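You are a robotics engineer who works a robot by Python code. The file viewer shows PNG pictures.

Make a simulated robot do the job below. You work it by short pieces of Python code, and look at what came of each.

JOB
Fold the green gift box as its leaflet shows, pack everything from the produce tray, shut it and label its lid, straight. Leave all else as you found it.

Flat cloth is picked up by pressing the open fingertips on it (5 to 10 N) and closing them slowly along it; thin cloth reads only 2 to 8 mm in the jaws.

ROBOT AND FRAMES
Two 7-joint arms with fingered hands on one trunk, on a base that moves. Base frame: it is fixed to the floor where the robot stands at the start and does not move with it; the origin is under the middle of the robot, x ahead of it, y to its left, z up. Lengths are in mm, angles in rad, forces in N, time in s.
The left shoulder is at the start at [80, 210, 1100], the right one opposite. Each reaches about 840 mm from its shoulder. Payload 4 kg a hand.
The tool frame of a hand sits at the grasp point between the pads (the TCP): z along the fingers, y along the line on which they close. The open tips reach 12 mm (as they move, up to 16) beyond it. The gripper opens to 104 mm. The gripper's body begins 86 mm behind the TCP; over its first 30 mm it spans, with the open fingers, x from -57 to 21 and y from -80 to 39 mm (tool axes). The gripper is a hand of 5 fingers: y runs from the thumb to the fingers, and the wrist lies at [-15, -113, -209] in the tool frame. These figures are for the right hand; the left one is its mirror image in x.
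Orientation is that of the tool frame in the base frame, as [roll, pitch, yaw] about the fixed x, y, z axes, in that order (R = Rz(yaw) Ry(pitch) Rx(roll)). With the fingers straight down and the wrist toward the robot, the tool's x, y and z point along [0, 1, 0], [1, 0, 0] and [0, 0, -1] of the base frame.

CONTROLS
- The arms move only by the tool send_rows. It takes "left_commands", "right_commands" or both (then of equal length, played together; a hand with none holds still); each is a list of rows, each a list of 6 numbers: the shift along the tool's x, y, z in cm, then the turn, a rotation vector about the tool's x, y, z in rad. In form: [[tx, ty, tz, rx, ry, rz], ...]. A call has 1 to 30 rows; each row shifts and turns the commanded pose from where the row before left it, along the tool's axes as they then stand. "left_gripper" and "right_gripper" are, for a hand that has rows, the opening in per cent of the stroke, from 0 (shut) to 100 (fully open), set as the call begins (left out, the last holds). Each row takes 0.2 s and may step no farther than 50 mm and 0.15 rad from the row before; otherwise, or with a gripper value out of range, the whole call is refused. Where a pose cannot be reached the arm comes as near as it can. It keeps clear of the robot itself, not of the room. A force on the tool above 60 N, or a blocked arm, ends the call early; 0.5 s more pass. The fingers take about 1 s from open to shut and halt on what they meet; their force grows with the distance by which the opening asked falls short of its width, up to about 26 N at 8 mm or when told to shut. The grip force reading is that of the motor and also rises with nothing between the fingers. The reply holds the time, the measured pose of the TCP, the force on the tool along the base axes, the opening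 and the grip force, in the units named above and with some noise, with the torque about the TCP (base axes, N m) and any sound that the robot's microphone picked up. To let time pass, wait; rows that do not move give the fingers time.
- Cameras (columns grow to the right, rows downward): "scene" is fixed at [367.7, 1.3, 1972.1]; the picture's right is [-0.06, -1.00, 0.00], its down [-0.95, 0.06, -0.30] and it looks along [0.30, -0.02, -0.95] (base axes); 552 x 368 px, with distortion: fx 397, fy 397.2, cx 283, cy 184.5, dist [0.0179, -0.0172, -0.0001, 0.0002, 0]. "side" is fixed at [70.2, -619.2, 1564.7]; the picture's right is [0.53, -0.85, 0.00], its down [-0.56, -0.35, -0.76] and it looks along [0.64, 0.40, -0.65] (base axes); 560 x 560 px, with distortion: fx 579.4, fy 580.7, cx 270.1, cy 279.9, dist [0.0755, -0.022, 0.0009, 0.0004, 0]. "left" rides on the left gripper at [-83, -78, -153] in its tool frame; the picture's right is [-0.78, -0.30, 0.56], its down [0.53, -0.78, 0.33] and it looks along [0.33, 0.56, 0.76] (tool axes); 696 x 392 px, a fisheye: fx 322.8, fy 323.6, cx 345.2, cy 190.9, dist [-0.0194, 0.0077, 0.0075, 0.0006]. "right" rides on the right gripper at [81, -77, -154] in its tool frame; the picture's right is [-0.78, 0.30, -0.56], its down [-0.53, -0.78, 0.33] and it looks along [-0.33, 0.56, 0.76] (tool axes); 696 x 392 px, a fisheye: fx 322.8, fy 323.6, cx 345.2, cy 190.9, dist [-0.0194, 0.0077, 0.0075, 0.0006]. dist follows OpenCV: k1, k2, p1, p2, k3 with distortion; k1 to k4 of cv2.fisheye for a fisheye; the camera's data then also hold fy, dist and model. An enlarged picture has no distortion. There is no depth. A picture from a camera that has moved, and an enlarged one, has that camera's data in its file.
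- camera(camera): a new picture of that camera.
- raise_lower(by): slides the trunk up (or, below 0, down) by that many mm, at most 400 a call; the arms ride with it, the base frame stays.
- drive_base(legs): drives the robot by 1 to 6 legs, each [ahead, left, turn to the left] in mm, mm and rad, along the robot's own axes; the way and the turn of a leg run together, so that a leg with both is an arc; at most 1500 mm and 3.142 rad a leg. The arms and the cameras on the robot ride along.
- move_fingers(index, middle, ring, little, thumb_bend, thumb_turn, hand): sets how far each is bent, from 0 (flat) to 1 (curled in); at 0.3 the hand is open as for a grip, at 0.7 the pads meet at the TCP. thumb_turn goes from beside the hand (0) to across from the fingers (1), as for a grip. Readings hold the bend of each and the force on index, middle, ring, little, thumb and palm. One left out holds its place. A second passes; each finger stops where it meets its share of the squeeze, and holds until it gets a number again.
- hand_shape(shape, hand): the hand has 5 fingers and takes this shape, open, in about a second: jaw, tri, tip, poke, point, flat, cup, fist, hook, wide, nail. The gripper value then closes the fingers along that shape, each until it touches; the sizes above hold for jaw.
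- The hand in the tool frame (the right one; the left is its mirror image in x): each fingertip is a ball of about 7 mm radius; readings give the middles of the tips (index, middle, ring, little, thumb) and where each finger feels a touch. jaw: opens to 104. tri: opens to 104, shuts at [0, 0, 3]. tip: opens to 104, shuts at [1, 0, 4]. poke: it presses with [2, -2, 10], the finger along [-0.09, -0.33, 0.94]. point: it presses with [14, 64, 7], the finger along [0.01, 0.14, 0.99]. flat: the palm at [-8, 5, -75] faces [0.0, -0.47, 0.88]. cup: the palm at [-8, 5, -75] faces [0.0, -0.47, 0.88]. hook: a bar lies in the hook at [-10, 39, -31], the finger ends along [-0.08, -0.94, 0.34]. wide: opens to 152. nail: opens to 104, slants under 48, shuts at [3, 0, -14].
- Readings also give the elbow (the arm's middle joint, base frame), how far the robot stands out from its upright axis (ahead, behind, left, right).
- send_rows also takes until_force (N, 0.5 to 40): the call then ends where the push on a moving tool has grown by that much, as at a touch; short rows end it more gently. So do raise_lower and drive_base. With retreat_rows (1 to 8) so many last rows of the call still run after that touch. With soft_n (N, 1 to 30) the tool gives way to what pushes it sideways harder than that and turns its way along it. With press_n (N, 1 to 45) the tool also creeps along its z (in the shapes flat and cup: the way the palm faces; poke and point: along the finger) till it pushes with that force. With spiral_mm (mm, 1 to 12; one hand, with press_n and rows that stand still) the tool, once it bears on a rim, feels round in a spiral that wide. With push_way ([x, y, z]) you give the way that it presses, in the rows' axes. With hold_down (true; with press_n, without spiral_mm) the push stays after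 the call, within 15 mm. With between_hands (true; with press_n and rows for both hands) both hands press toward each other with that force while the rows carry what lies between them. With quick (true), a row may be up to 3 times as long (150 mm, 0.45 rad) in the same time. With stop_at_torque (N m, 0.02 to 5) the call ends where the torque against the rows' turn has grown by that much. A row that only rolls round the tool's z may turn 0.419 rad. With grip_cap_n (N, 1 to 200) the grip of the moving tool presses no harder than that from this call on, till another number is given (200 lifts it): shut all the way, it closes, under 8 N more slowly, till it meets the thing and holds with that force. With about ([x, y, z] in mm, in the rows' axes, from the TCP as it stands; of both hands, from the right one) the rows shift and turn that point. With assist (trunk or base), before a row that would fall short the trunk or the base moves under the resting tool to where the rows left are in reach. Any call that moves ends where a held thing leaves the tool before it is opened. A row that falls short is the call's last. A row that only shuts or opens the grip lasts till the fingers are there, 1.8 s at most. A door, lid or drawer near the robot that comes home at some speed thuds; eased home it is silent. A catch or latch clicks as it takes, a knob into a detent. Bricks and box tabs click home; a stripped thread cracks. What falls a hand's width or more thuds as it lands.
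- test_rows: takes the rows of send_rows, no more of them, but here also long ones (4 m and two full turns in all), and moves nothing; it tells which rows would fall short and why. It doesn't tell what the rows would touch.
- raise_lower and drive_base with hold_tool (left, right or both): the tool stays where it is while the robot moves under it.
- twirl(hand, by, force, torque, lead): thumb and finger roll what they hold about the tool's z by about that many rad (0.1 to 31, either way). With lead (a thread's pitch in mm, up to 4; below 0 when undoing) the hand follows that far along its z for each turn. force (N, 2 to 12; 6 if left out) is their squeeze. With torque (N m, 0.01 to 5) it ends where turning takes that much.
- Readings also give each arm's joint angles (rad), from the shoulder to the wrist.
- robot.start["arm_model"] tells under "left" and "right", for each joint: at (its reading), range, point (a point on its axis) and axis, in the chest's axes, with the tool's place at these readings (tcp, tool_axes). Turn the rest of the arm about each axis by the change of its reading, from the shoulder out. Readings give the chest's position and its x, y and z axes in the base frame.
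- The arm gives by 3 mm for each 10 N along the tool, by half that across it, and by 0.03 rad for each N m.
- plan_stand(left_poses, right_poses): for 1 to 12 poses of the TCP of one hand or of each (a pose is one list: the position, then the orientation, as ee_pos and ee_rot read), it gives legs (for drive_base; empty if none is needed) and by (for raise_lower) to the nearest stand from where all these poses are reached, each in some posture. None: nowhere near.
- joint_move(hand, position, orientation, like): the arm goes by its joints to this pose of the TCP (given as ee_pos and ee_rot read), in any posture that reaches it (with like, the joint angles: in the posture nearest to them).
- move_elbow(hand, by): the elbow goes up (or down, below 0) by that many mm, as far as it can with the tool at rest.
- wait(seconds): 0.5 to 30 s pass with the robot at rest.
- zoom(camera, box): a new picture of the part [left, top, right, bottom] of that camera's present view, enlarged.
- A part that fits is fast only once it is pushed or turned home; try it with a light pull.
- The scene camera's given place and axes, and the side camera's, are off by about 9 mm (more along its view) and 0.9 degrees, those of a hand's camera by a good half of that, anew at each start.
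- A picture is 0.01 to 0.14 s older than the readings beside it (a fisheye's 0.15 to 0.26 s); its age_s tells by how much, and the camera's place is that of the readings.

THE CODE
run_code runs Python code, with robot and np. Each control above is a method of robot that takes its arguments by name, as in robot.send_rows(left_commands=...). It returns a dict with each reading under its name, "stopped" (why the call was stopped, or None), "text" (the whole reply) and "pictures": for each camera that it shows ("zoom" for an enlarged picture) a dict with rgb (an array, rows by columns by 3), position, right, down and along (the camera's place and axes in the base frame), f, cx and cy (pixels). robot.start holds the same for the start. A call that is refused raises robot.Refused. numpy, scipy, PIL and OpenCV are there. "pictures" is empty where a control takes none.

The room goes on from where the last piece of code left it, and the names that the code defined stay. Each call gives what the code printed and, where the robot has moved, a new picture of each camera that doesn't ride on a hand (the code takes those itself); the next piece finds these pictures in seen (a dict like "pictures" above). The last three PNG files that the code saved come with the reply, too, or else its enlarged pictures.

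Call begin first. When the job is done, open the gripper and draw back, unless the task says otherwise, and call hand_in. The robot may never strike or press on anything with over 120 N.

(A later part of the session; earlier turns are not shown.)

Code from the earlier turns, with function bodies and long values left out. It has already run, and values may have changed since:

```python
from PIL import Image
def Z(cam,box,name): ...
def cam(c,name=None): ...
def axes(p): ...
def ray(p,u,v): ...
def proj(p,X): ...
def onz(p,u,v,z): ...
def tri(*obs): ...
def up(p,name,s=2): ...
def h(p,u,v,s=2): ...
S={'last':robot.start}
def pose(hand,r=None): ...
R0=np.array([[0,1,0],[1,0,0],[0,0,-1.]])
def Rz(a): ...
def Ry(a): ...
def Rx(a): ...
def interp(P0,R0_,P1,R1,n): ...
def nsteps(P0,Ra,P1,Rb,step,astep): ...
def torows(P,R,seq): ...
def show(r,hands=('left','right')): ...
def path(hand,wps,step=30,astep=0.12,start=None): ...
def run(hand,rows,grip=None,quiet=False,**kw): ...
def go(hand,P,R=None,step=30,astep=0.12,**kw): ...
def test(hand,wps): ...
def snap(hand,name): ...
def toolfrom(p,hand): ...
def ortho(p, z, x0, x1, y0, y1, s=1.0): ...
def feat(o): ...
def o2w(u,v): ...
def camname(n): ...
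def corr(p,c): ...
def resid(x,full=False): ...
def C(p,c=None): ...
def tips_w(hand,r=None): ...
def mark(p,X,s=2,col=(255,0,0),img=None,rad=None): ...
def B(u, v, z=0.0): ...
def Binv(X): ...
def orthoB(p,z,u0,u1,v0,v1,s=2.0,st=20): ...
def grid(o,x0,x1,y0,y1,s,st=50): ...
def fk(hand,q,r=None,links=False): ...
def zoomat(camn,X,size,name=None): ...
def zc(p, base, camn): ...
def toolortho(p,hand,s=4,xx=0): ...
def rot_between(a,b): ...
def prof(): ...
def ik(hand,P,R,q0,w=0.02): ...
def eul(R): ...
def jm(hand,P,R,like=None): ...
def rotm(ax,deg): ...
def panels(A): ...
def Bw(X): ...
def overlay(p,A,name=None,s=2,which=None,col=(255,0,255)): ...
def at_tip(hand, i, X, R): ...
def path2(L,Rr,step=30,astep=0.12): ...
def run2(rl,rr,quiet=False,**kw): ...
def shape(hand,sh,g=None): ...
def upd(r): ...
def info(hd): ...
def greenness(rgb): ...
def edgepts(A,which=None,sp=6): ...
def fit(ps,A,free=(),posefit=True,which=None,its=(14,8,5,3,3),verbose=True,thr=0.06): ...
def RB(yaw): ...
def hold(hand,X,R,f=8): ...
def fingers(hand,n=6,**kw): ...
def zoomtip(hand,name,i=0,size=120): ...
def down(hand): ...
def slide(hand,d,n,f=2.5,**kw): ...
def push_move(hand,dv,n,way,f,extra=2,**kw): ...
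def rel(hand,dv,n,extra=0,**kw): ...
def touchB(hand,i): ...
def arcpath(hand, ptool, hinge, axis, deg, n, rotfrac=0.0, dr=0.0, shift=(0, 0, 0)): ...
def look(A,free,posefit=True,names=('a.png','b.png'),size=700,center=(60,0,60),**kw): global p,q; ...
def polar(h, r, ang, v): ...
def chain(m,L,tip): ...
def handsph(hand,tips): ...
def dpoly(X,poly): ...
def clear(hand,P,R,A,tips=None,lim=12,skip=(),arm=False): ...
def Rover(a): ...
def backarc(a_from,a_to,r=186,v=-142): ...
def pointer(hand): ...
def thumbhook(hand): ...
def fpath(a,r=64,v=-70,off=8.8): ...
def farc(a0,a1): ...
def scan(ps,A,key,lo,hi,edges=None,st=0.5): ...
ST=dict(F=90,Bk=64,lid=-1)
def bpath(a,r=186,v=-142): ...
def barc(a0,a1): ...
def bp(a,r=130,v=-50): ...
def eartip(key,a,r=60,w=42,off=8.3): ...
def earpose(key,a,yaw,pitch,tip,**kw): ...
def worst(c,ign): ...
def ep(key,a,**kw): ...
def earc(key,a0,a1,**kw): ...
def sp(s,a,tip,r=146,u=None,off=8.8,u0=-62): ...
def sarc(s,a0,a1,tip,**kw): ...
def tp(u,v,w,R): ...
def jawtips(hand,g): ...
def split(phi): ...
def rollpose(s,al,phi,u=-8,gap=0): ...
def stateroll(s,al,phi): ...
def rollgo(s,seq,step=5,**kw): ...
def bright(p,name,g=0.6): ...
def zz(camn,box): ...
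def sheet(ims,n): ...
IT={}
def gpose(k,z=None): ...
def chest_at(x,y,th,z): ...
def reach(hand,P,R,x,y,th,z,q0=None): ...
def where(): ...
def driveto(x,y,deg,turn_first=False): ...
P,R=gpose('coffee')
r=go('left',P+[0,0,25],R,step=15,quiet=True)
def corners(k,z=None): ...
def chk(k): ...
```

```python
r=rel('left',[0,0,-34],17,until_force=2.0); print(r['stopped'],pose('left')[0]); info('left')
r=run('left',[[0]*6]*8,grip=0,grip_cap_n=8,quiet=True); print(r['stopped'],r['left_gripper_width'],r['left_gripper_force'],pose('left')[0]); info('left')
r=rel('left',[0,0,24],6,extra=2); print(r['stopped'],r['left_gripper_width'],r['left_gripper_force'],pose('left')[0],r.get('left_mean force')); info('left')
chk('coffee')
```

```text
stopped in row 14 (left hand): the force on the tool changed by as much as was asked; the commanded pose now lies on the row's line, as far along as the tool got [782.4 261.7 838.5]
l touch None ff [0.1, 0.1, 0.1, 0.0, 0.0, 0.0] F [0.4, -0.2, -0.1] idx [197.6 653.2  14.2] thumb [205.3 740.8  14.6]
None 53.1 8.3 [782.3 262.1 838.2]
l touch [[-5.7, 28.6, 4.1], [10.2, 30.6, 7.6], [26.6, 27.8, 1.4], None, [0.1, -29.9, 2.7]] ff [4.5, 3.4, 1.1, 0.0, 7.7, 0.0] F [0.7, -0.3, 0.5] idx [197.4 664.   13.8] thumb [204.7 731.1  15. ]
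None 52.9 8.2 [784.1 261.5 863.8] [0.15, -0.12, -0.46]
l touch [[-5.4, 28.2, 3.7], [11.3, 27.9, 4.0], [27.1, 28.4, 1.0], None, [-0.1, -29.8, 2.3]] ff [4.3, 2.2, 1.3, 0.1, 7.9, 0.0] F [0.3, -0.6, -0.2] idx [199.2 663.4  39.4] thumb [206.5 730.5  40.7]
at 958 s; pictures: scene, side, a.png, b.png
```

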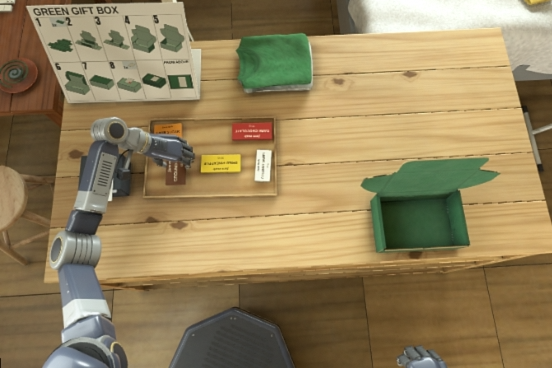

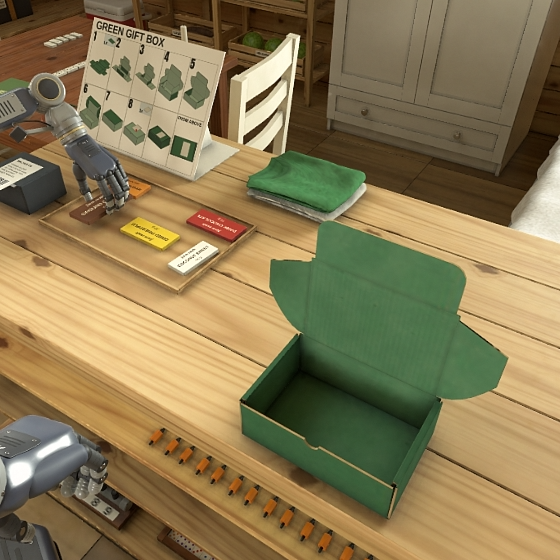

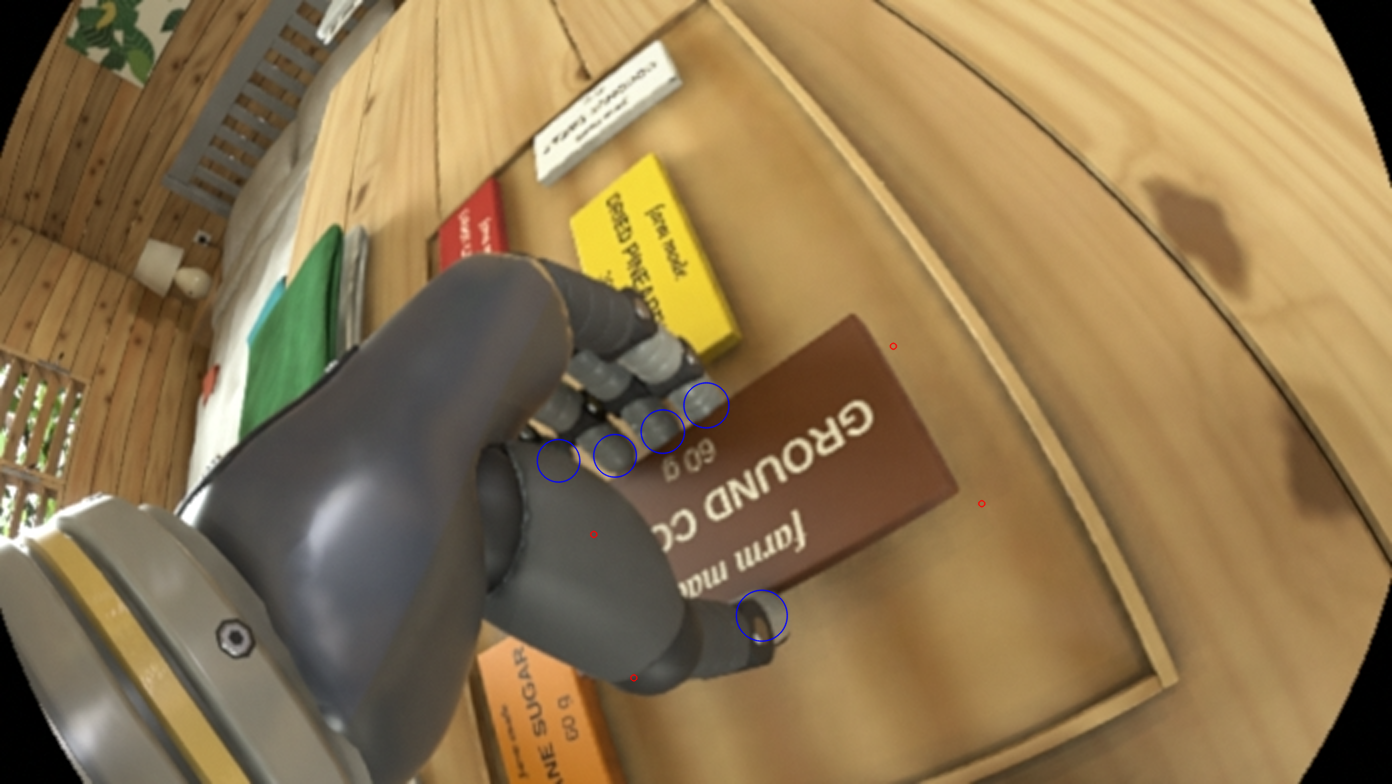

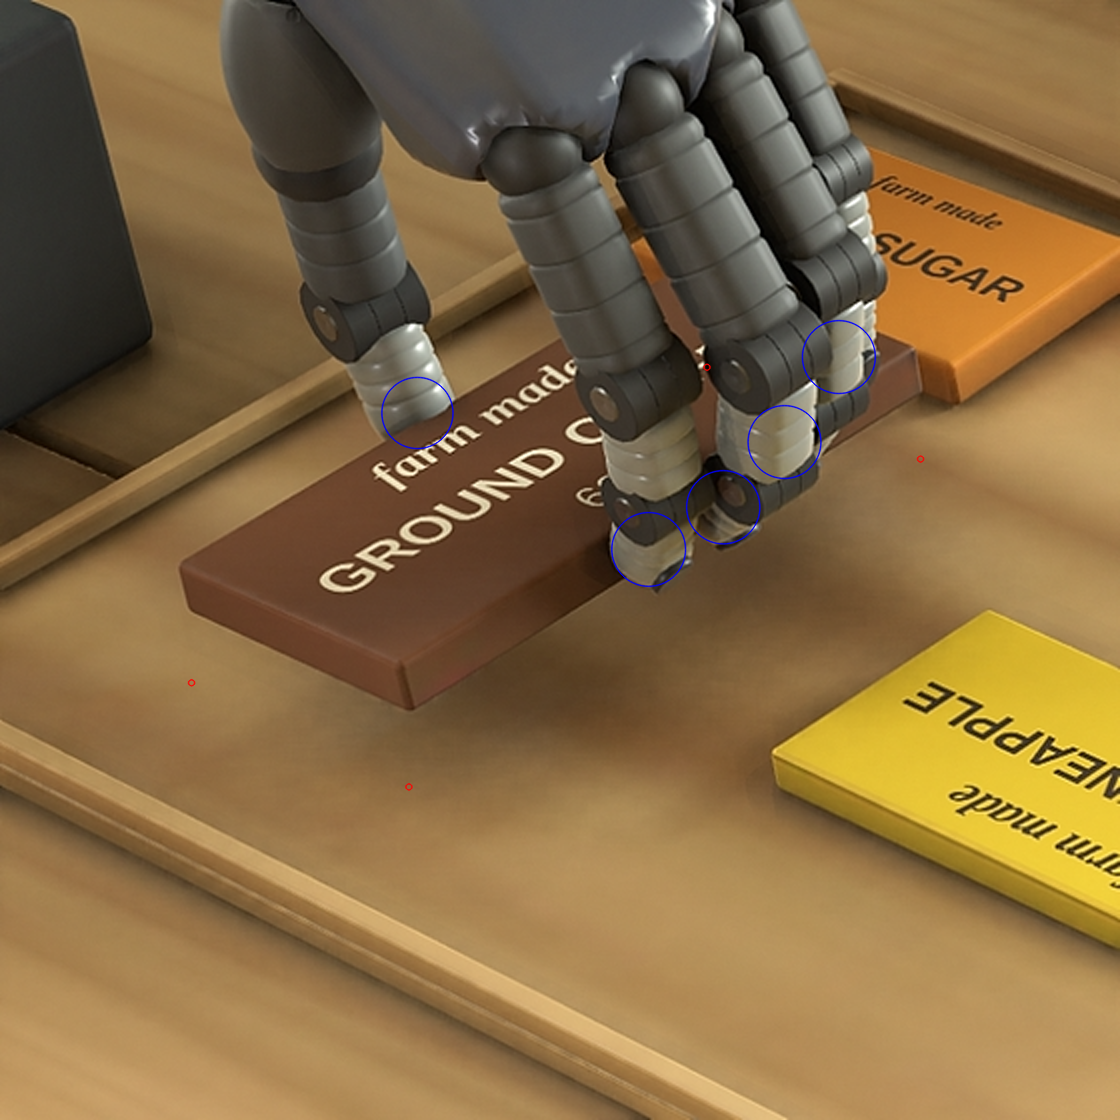

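```python
def tobox():
    P,R=pose('left'); r=go('left',np.array([P[0],P[1],950.]),R,step=20,quiet=True)
    x,y,h=where(); Rb=Rz(np.degrees(h))
    r=go('left',np.array([x,y,0])+Rb@[450,230,990],Rb@Rz(-10)@R0,step=20,astep=0.08,quiet=True); print(r['stopped'],r['left_gripper_width'])
    r=driveto(86,-450,0,turn_first=True); print(r['left_gripper_width'],pose('left')[0])
tobox()
print(test('left',[(B(0,0,160),RB(0)),(B(2,0,14),RB(0))])['text'])
r=go('left',B(0,0,160),RB(0),step=20,quiet=True); show(r,('left',)); print(r['left_elbow'])
A=look(ST,[],posefit=False,size=460,center=(20,0,80))
```

```text
None 51.9
base (80.5, -445.1, -0.011) None out [516.0, 270.0, 524.0, 541.0]
52.2 [ 530.4 -221.9  989.7]
every row is in reach
left fingertips at the last pose, as now bent (base frame): [[595.0, -436.0, 829.0], [595.0, -420.0, 829.0], [596.0, -402.0, 833.0], [597.0, -388.0, 845.0], [526.0, -428.0, 830.0]]
every row is in reach
left fingertips at the last pose, as now bent (base frame): [[595.0, -436.0, 829.0], [595.0, -420.0, 829.0], [596.0, -402.0, 833.0], [597.0, -388.0, 845.0], [526.0, -428.0, 830.0]]
l pos [560.5, -429.8, 979.2] rot [3.139, -0.002, 1.545] F [-0.6, -0.4, -0.6] w 52.5 ff [4.2, 2.1, 1.3, 0.0, 7.4, 0.0]
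[433.9, -141.6, 1061.9]
at 971 s; pictures: scene, side, a.png, b.png
```

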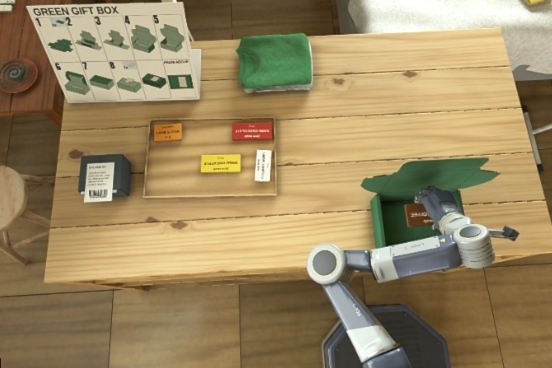

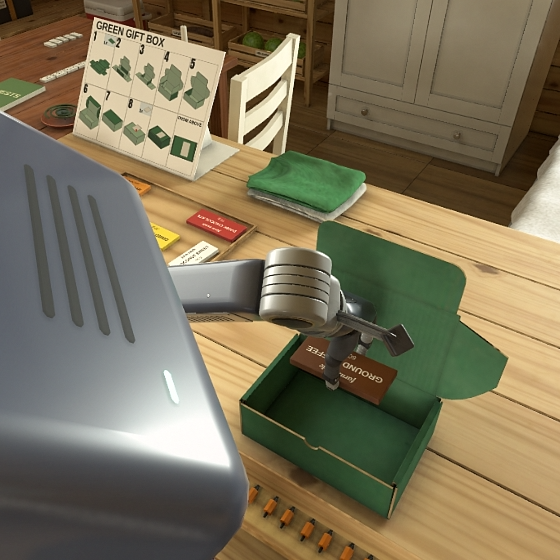

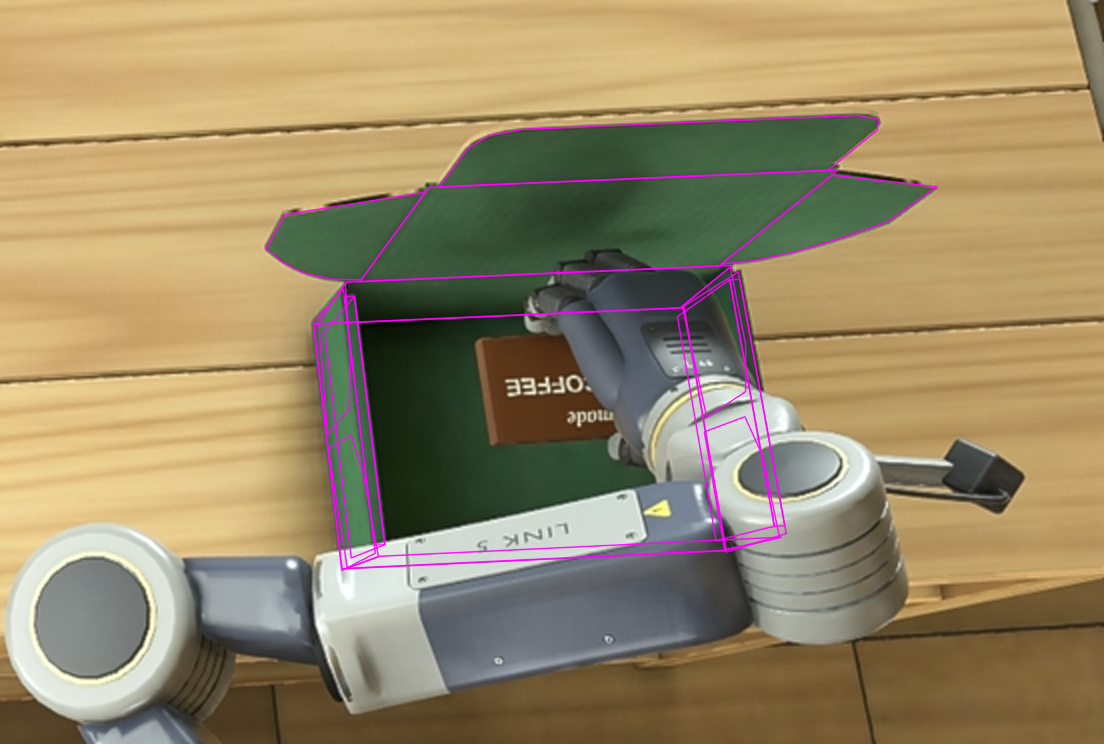

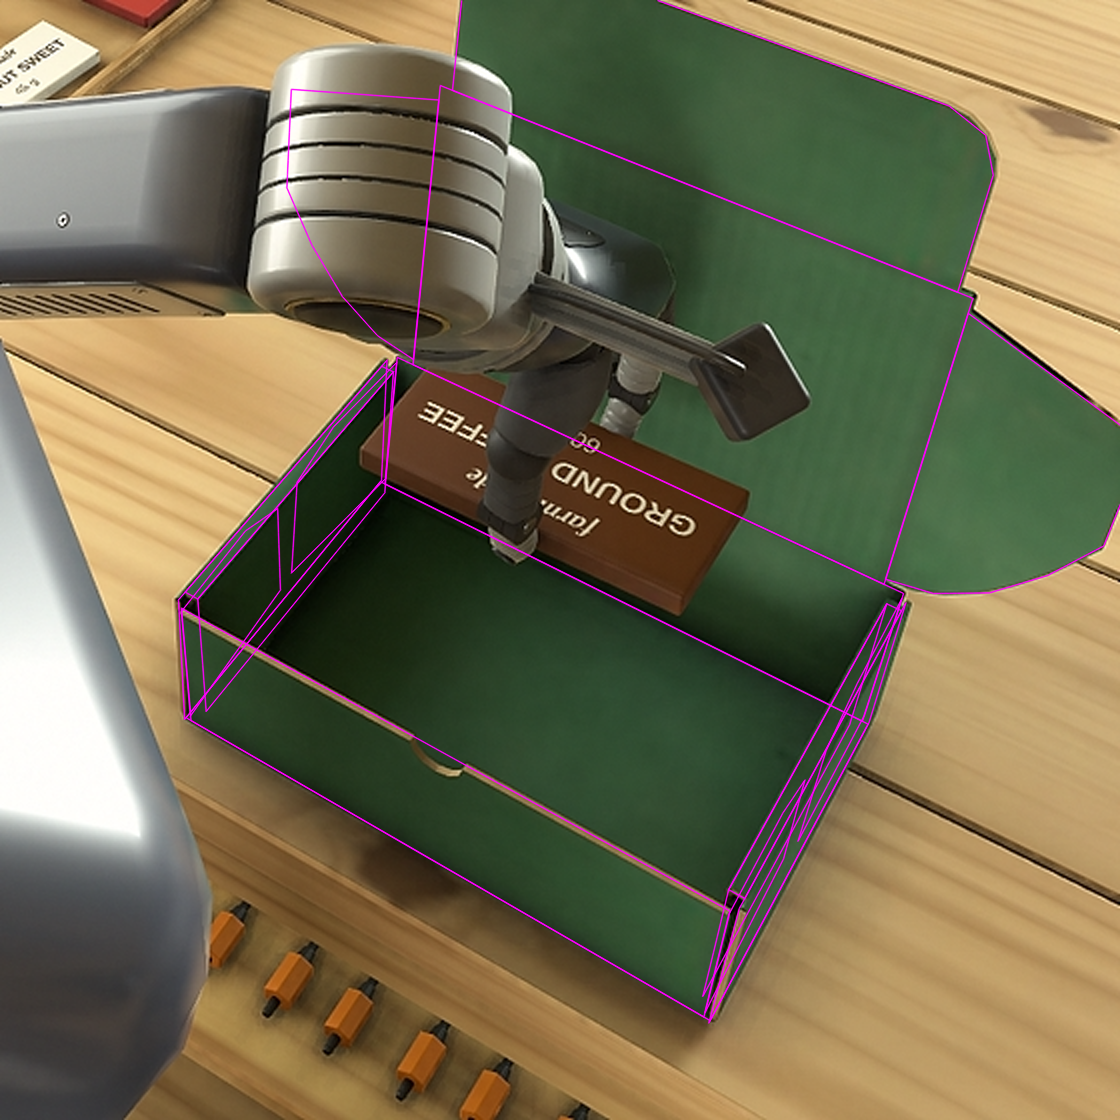

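```python
def place(wtop,g,u=2,v=-3):
    r=go('left',B(u,v,wtop+11+14),RB(0),step=12,quiet=True,until_force=6); print(r['stopped'],r['left_elbow'])
    if r['stopped']: return r
    r=rel('left',[0,0,-20],12,until_force=1.8); print(r['stopped'] and r['stopped'][:40],Binv(pose('left')[0]).round(1)); info('left')
    r=run('left',[[0]*6]*5,grip=g,quiet=True); print(r['left_gripper_width']); info('left')
    r=rel('left',[0,0,16],4)
    P,R=pose('left'); r=go('left',B(0,v,170),RB(0),step=15,quiet=True); print(r['stopped'])
    return r
place(2.4,66)
r=go('left',np.array([530,-220,990.]),RB(-10),quiet=True)
p=zoomat('scene',B(0,0,40),330,'a.png'); q=zoomat('side',B(0,0,40),330,'b.png')
```

```text
None [396.5, -121.9, 995.5]
stopped in row 9 (left hand): the force  [ 1.1 -2.5 14.8]
l touch [[-6.2, 27.9, 4.1], [11.4, 28.2, 3.5], [26.6, 27.7, 0.6], None, [-0.2, -30.2, 3.3]] ff [4.3, 1.9, 1.4, 0.0, 7.5, 0.0] F [-0.3, -0.8, -0.3] idx [33.9 -9.2 10.4] thumb [-35.2  -2.4  11.2]
68.7
l touch [None, [7.1, 42.5, 12.3], None, None, None] ff [0.0, 0.5, 0.0, 0.2, 0.0, 0.0] F [0.8, 0.7, 0.7] idx [42.6 -8.1 10.6] thumb [-40.8  -3.3  11.2]
None
at 987 s; pictures: scene, side, a.png, b.png
```

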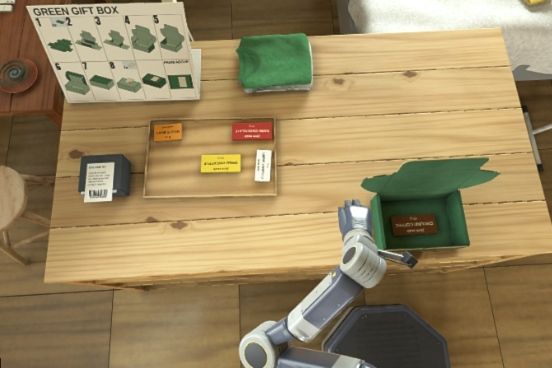

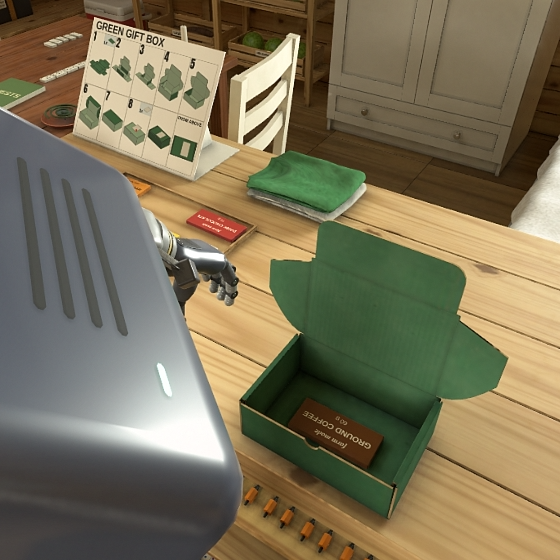

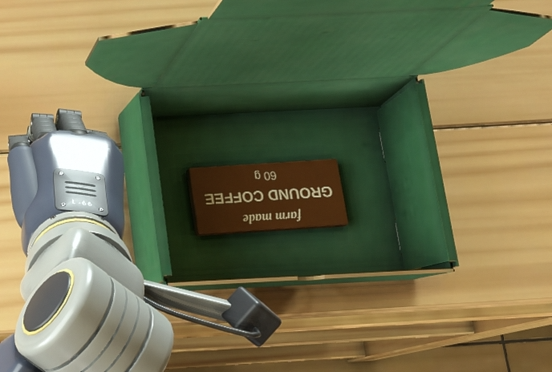

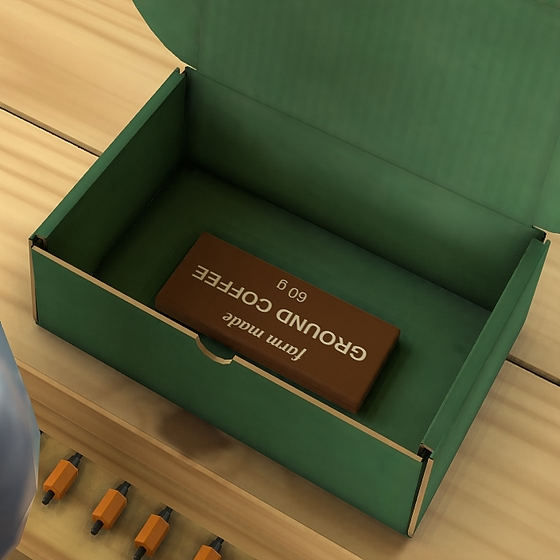

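```python
driveto(98,-100,-25)
def hover(k,g,shift=0):
    P,R=gpose(k); P=P+R@np.array([0,shift,0.])
    t=robot.test_rows(left_commands=path('left',[(P+[0,0,110],R),(P,R)],200,1.0)); print(t['text'].split('\n')[0])
    r=go('left',P+[0,0,110],R,grip=g,quiet=True)
    r=go('left',P+[0,0,18],R,step=15,quiet=True); r=run('left',[[0]*6]*3,quiet=True); show(r,('left',)); print(r['left_elbow'],P); print(tips_w('left').round(1))
    return P,R
P,R=hover('choc',65,shift=-5.5); chk('choc')
```

```text
base (94.4, -100.4, -0.427) None out [521.0, 270.0, 544.0, 542.0]
every row is in reach
l pos [884.2, 28.9, 859.3] rot [3.141, -0.002, 1.525] F [-0.3, 1.1, 0.3] w 68.3 ff [0.0, 0.1, 0.1, 0.1, 0.0, 0.1]
[502.3, 185.0, 1027.8] [882.6  28.5 838. ]
[[925.4  21.2 855.3]
 [925.   38.3 855. ]
 [926.9  55.5 858.4]
 [928.1  68.9 871.4]
 [842.3  29.9 856. ]]
at 996 s; pictures: scene, side, a.png, b.png
```

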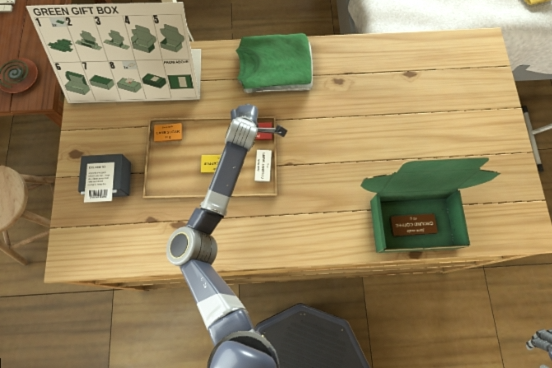

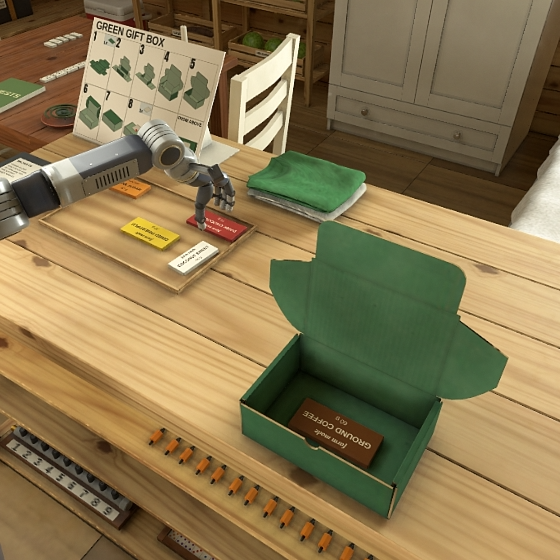

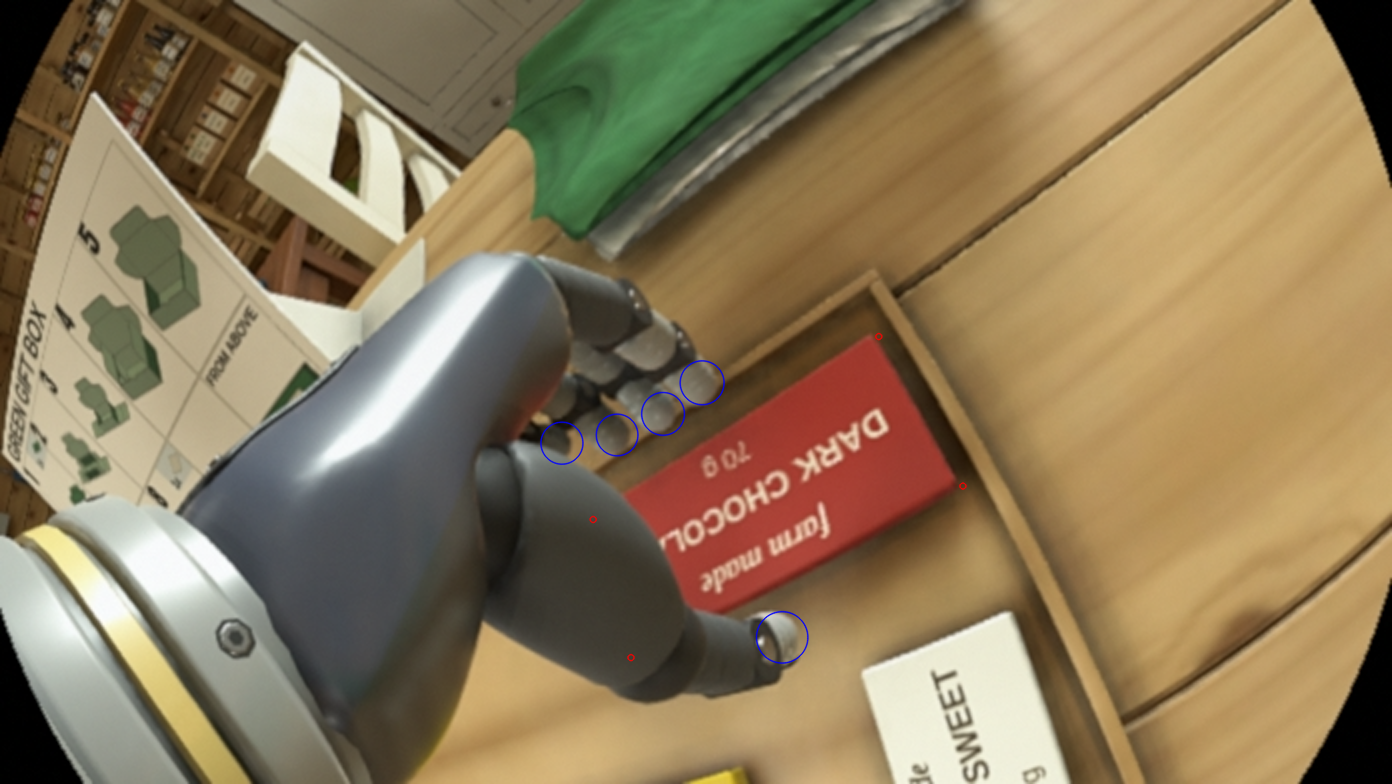

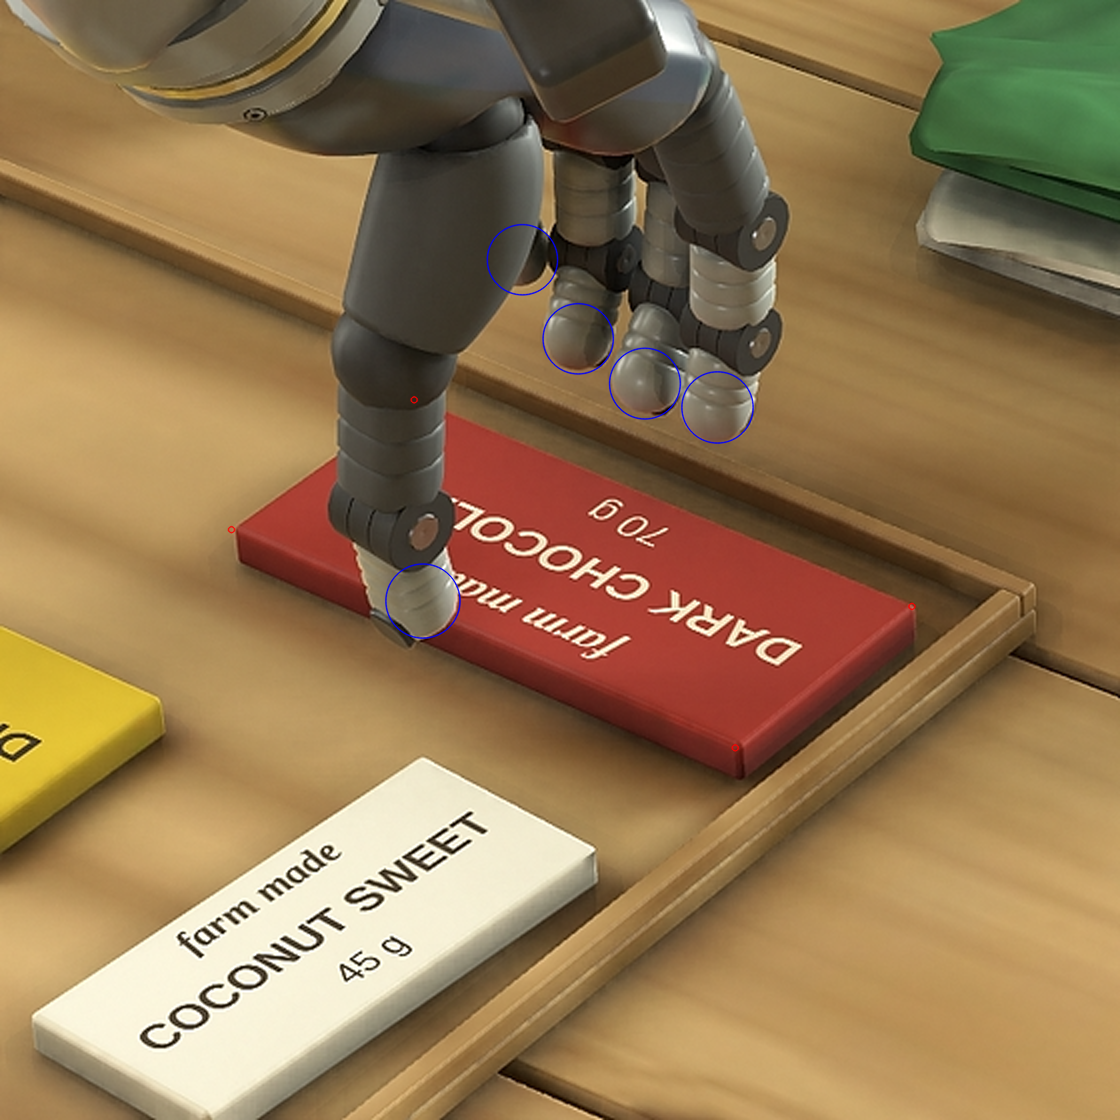

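```python
def pick(dxy=(0,0),zmax=840.5):
    if np.hypot(*dxy)>0: rel('left',[*dxy,-4],2)
    r=rel('left',[0,0,-28],16,until_force=2.0); print(r['stopped'] and r['stopped'][:40],pose('left')[0]); info('left')
    if pose('left')[0][2]>zmax: print('high'); return False
    r=run('left',[[0]*6]*8,grip=0,grip_cap_n=8,quiet=True); print(r['stopped'],r['left_gripper_width'],r['left_gripper_force'],pose('left')[0]); info('left')
    r=rel('left',[0,0,24],6,extra=2); print(r['stopped'],r['left_gripper_width'],r['left_gripper_force'],pose('left')[0],r.get('left_mean force')); info('left')
    return True
pick((-1.7,0)); chk('choc')
```

```text
stopped in row 13 (left hand): the force [880.   28.8 838.2]
l touch [None, [8.8, 38.4, 9.0], None, None, None] ff [0.1, 0.4, 0.0, 0.0, 0.0, 0.0] F [0.0, -0.1, 0.1] idx [349.5 459.3  14.2] thumb [266.3 465.9  14.8]
None 50.8 8.6 [880.1  29.  838.5]
l touch [[-6.6, 27.4, 3.9], [10.8, 26.9, 3.7], [27.4, 26.7, 3.7], None, [-0.9, -28.6, 3.7]] ff [4.5, 2.5, 0.9, 0.1, 8.2, 0.0] F [0.5, -0.2, -0.1] idx [341.1 459.1  14.2] thumb [274.3 466.1  15.8]
None 50.5 8.3 [882.   28.9 862.4] [-0.15, -0.22, -0.63]
l touch [[-5.1, 27.8, 4.5], [10.7, 27.9, 3.6], [26.6, 27.8, 4.8], None, [0.4, -27.7, 3.1]] ff [4.6, 2.5, 0.4, 0.0, 7.4, 0.1] F [0.3, 0.4, -1.3] idx [343.  459.   38.2] thumb [275.9 465.7  39.3]
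at 1004 s; pictures: scene, side, a.png, b.png
```

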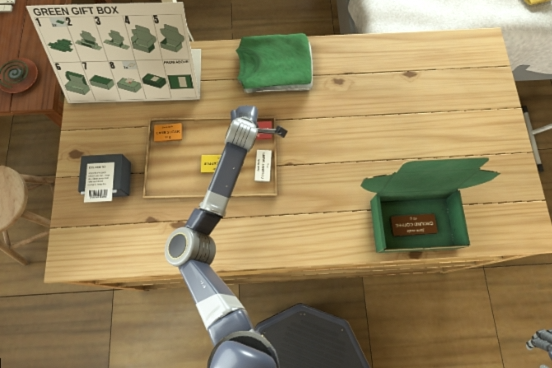

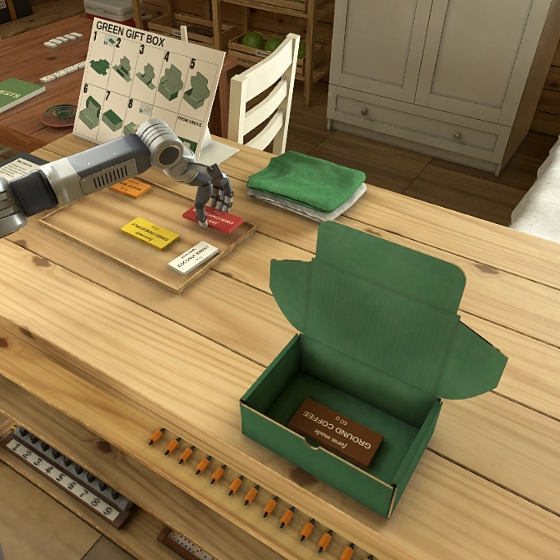

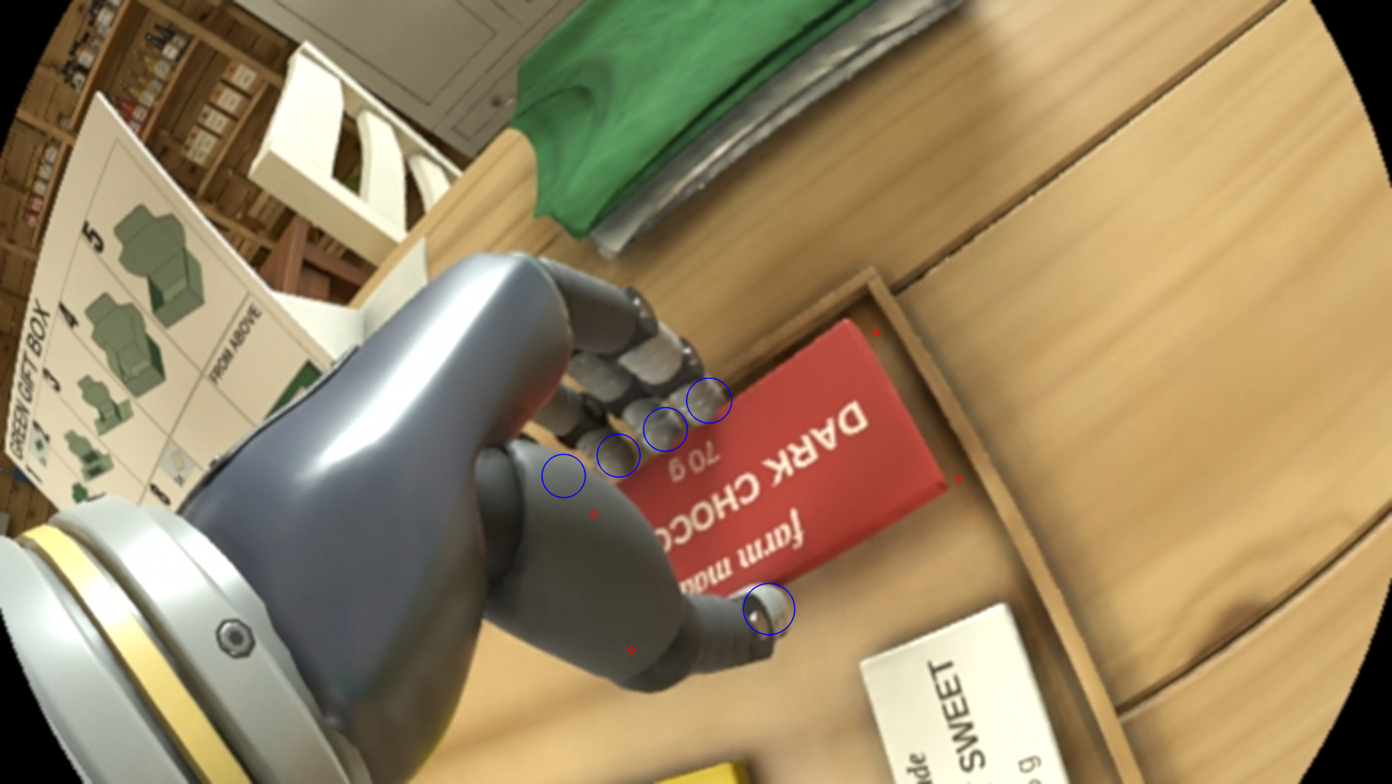

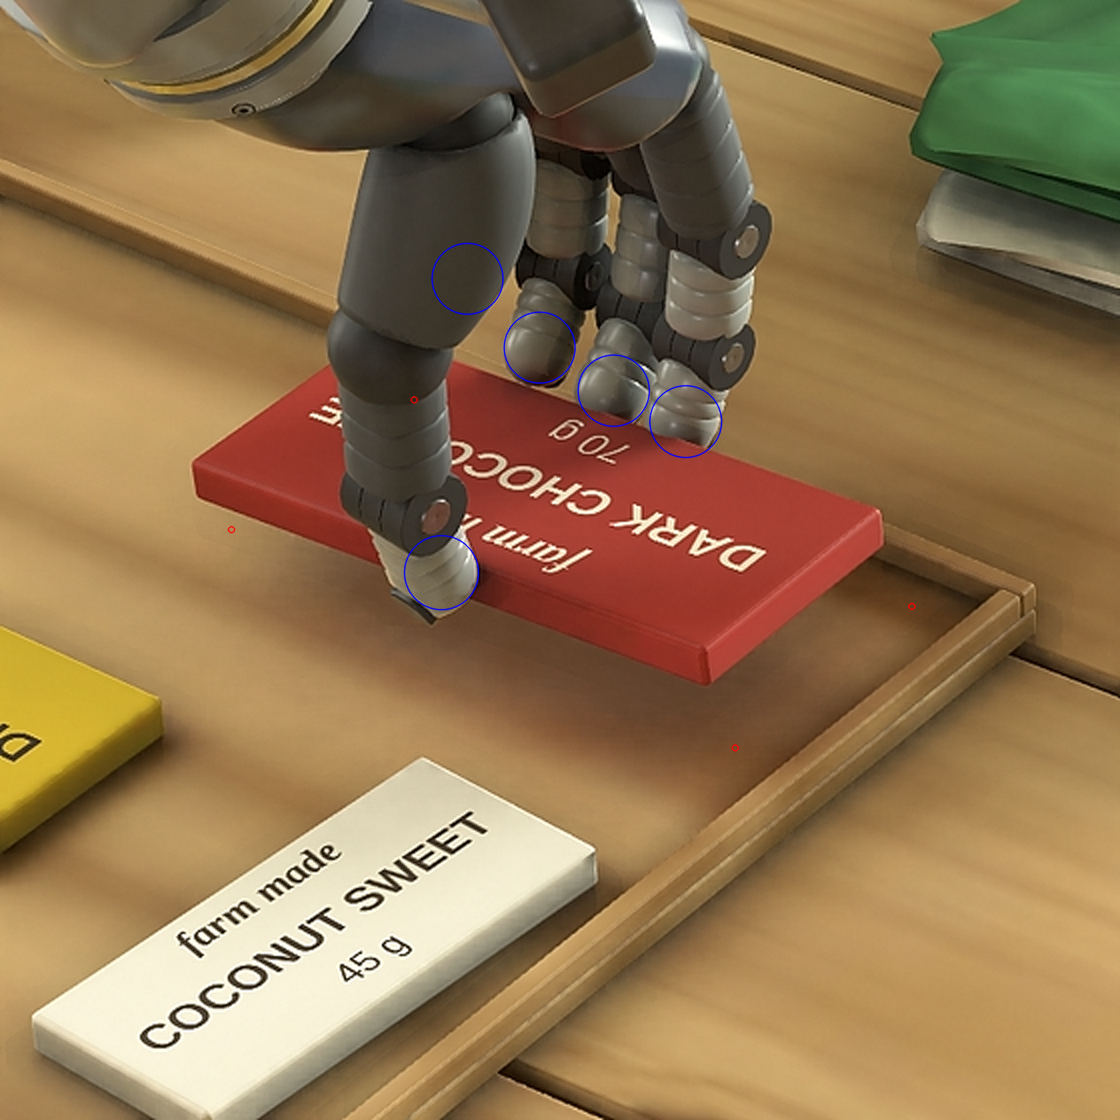

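```python
tobox()
assert S['last']['left_gripper_width']>45
r=go('left',B(0,0,160),RB(0),step=20,quiet=True); info('left')
place(13.5,64)
r=go('left',np.array([530,-220,990.]),RB(-10),quiet=True)
p=zoomat('scene',B(0,0,40),330,'a.png'); q=zoomat('side',B(0,0,40),330,'b.png')
```

```text
None 50.5
base (87.4, -452.3, 0.002) None out [515.0, 270.0, 542.0, 542.0]
50.1 [ 534.4 -223.2  990.2]
l touch [[-5.3, 28.4, 3.8], [10.7, 28.0, 4.3], None, None, [0.1, -28.0, 3.8]] ff [4.8, 2.5, 0.3, 0.1, 7.5, 0.0] F [-0.2, 0.3, -0.6] idx [ 33.8  -3.2 157.3] thumb [-32.2   4.2 158.1]
None [408.1, -116.3, 1014.6]
stopped in row 4 (left hand): the held t [ 1.8 -5.5 34.1]
l touch None ff [0.0, 0.0, 0.0, 0.0, 0.0, 0.0] F [-0.1, -0.3, -0.2] idx [ 21.5 -11.2  31.2] thumb [-13.9  -6.2  33.1]
65.2
l touch None ff [0.1, 0.0, 0.0, 0.0, 0.0, 0.0] F [0.2, -0.3, 0.1] idx [ 42.4 -11.5  30.2] thumb [-38.7  -4.7  30.8]
None
at 1031 s; pictures: scene, side, a.png, b.png
```

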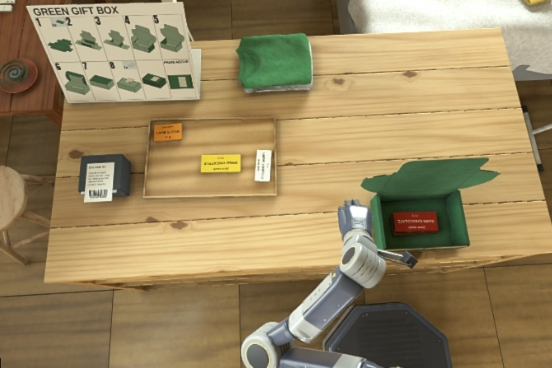

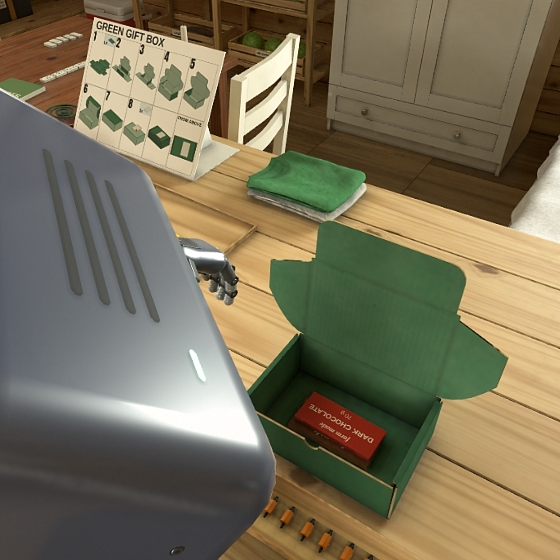

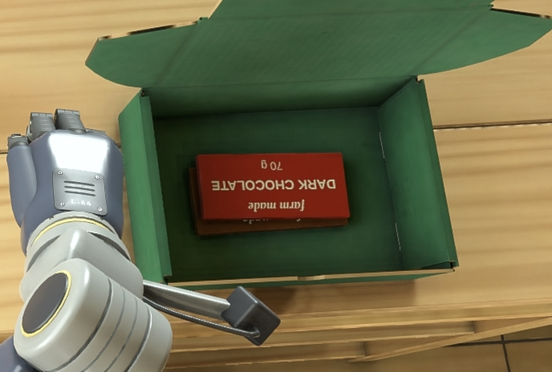

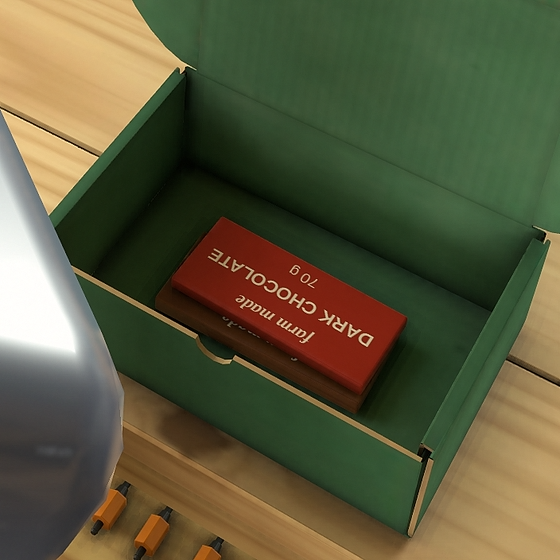

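```python
def pick(dxy=(0,0),zmax=840.5,f=4,cap=7):
    if np.hypot(*dxy)>0: rel('left',[*dxy,-4],2)
    r=rel('left',[0,0,-28],16,until_force=2.0); print(r['stopped'] and r['stopped'][:40],pose('left')[0]); info('left')
    if pose('left')[0][2]>zmax: print('high'); return False
    r=run('left',[[0]*6]*4,press_n=f,quiet=True); print(pose('left')[0]); info('left')
    r=run('left',[[0]*6]*8,grip=0,grip_cap_n=cap,press_n=f,quiet=True); print(r['stopped'],r['left_gripper_width'],r['left_gripper_force'],pose('left')[0]); info('left')
    r=rel('left',[0,0,24],4,extra=1); print(r['stopped'],r['left_gripper_width'],r['left_gripper_force'],pose('left')[0],r['left_fingertips']); info('left')
    return True
driveto(98,-100,-25)
P,R=hover('pine',62)
pick(); chk('pine')
```

```text
base (100.1, -114.1, -0.446) None out [515.0, 270.0, 544.0, 541.0]
every row is in reach
l pos [789.4, 128.1, 854.4] rot [3.141, -0.001, 1.525] F [0.1, -0.4, 0.7] w 64.4 ff [0.0, 0.0, 0.1, 0.0, 0.1, 0.0]
[407.8, 251.0, 979.4] [787.6 129.2 838. ]
[[827.8 120.  850.4]
 [829.3 137.8 850.8]
 [830.5 154.4 854.8]
 [833.4 168.3 867.1]
 [749.  131.  850.7]]
stopped in row 13 (left hand): the force [788.3 127.3 839.5]
l touch None ff [0.0, 0.0, 0.0, 0.1, 0.0, 0.0] F [0.6, -0.6, -0.3] idx [252.5 554.9  15.5] thumb [173.5 563.8  15.8]
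[789.  128.  837.6]
l touch [[-9.8, 42.1, 11.3], [7.9, 38.9, 11.7], None, None, [-4.2, -46.1, 11.2]] ff [1.4, 1.8, 0.0, 0.0, 1.2, 0.0] F [0.8, -0.1, 4.4] idx [253.2 555.6  13.8] thumb [173.5 564.1  13.6]
None 50.7 6.5 [789.  127.8 837.9]
l touch [[-7.4, 28.5, 6.0], [11.0, 26.3, 4.2], [27.4, 26.5, 2.4], None, [-1.0, -31.4, 4.4]] ff [4.8, 2.2, 1.3, 0.0, 9.4, 0.0] F [1.1, 0.1, 4.4] idx [245.8 555.1  14.5] thumb [179.5 563.4  14.6]
None 50.7 7.1 [788.2 127.3 859.7] [[-6.5, 31.4, 3.6], [11.3, 31.9, 4.6], [27.5, 30.6, 1.2], [42.3, 28.1, -12.2], [-0.2, -35.1, 3.1]]
l touch [[-6.3, 26.7, 4.1], [11.3, 26.4, 3.5], [27.9, 25.7, 2.7], None, [0.0, -30.1, 3.8]] ff [3.7, 2.0, 1.0, 0.0, 6.9, 0.1] F [0.3, -0.9, -0.8] idx [245.  554.6  36.2] thumb [178.8 562.8  36.4]
at 1047 s; pictures: scene, side, a.png, b.png
```

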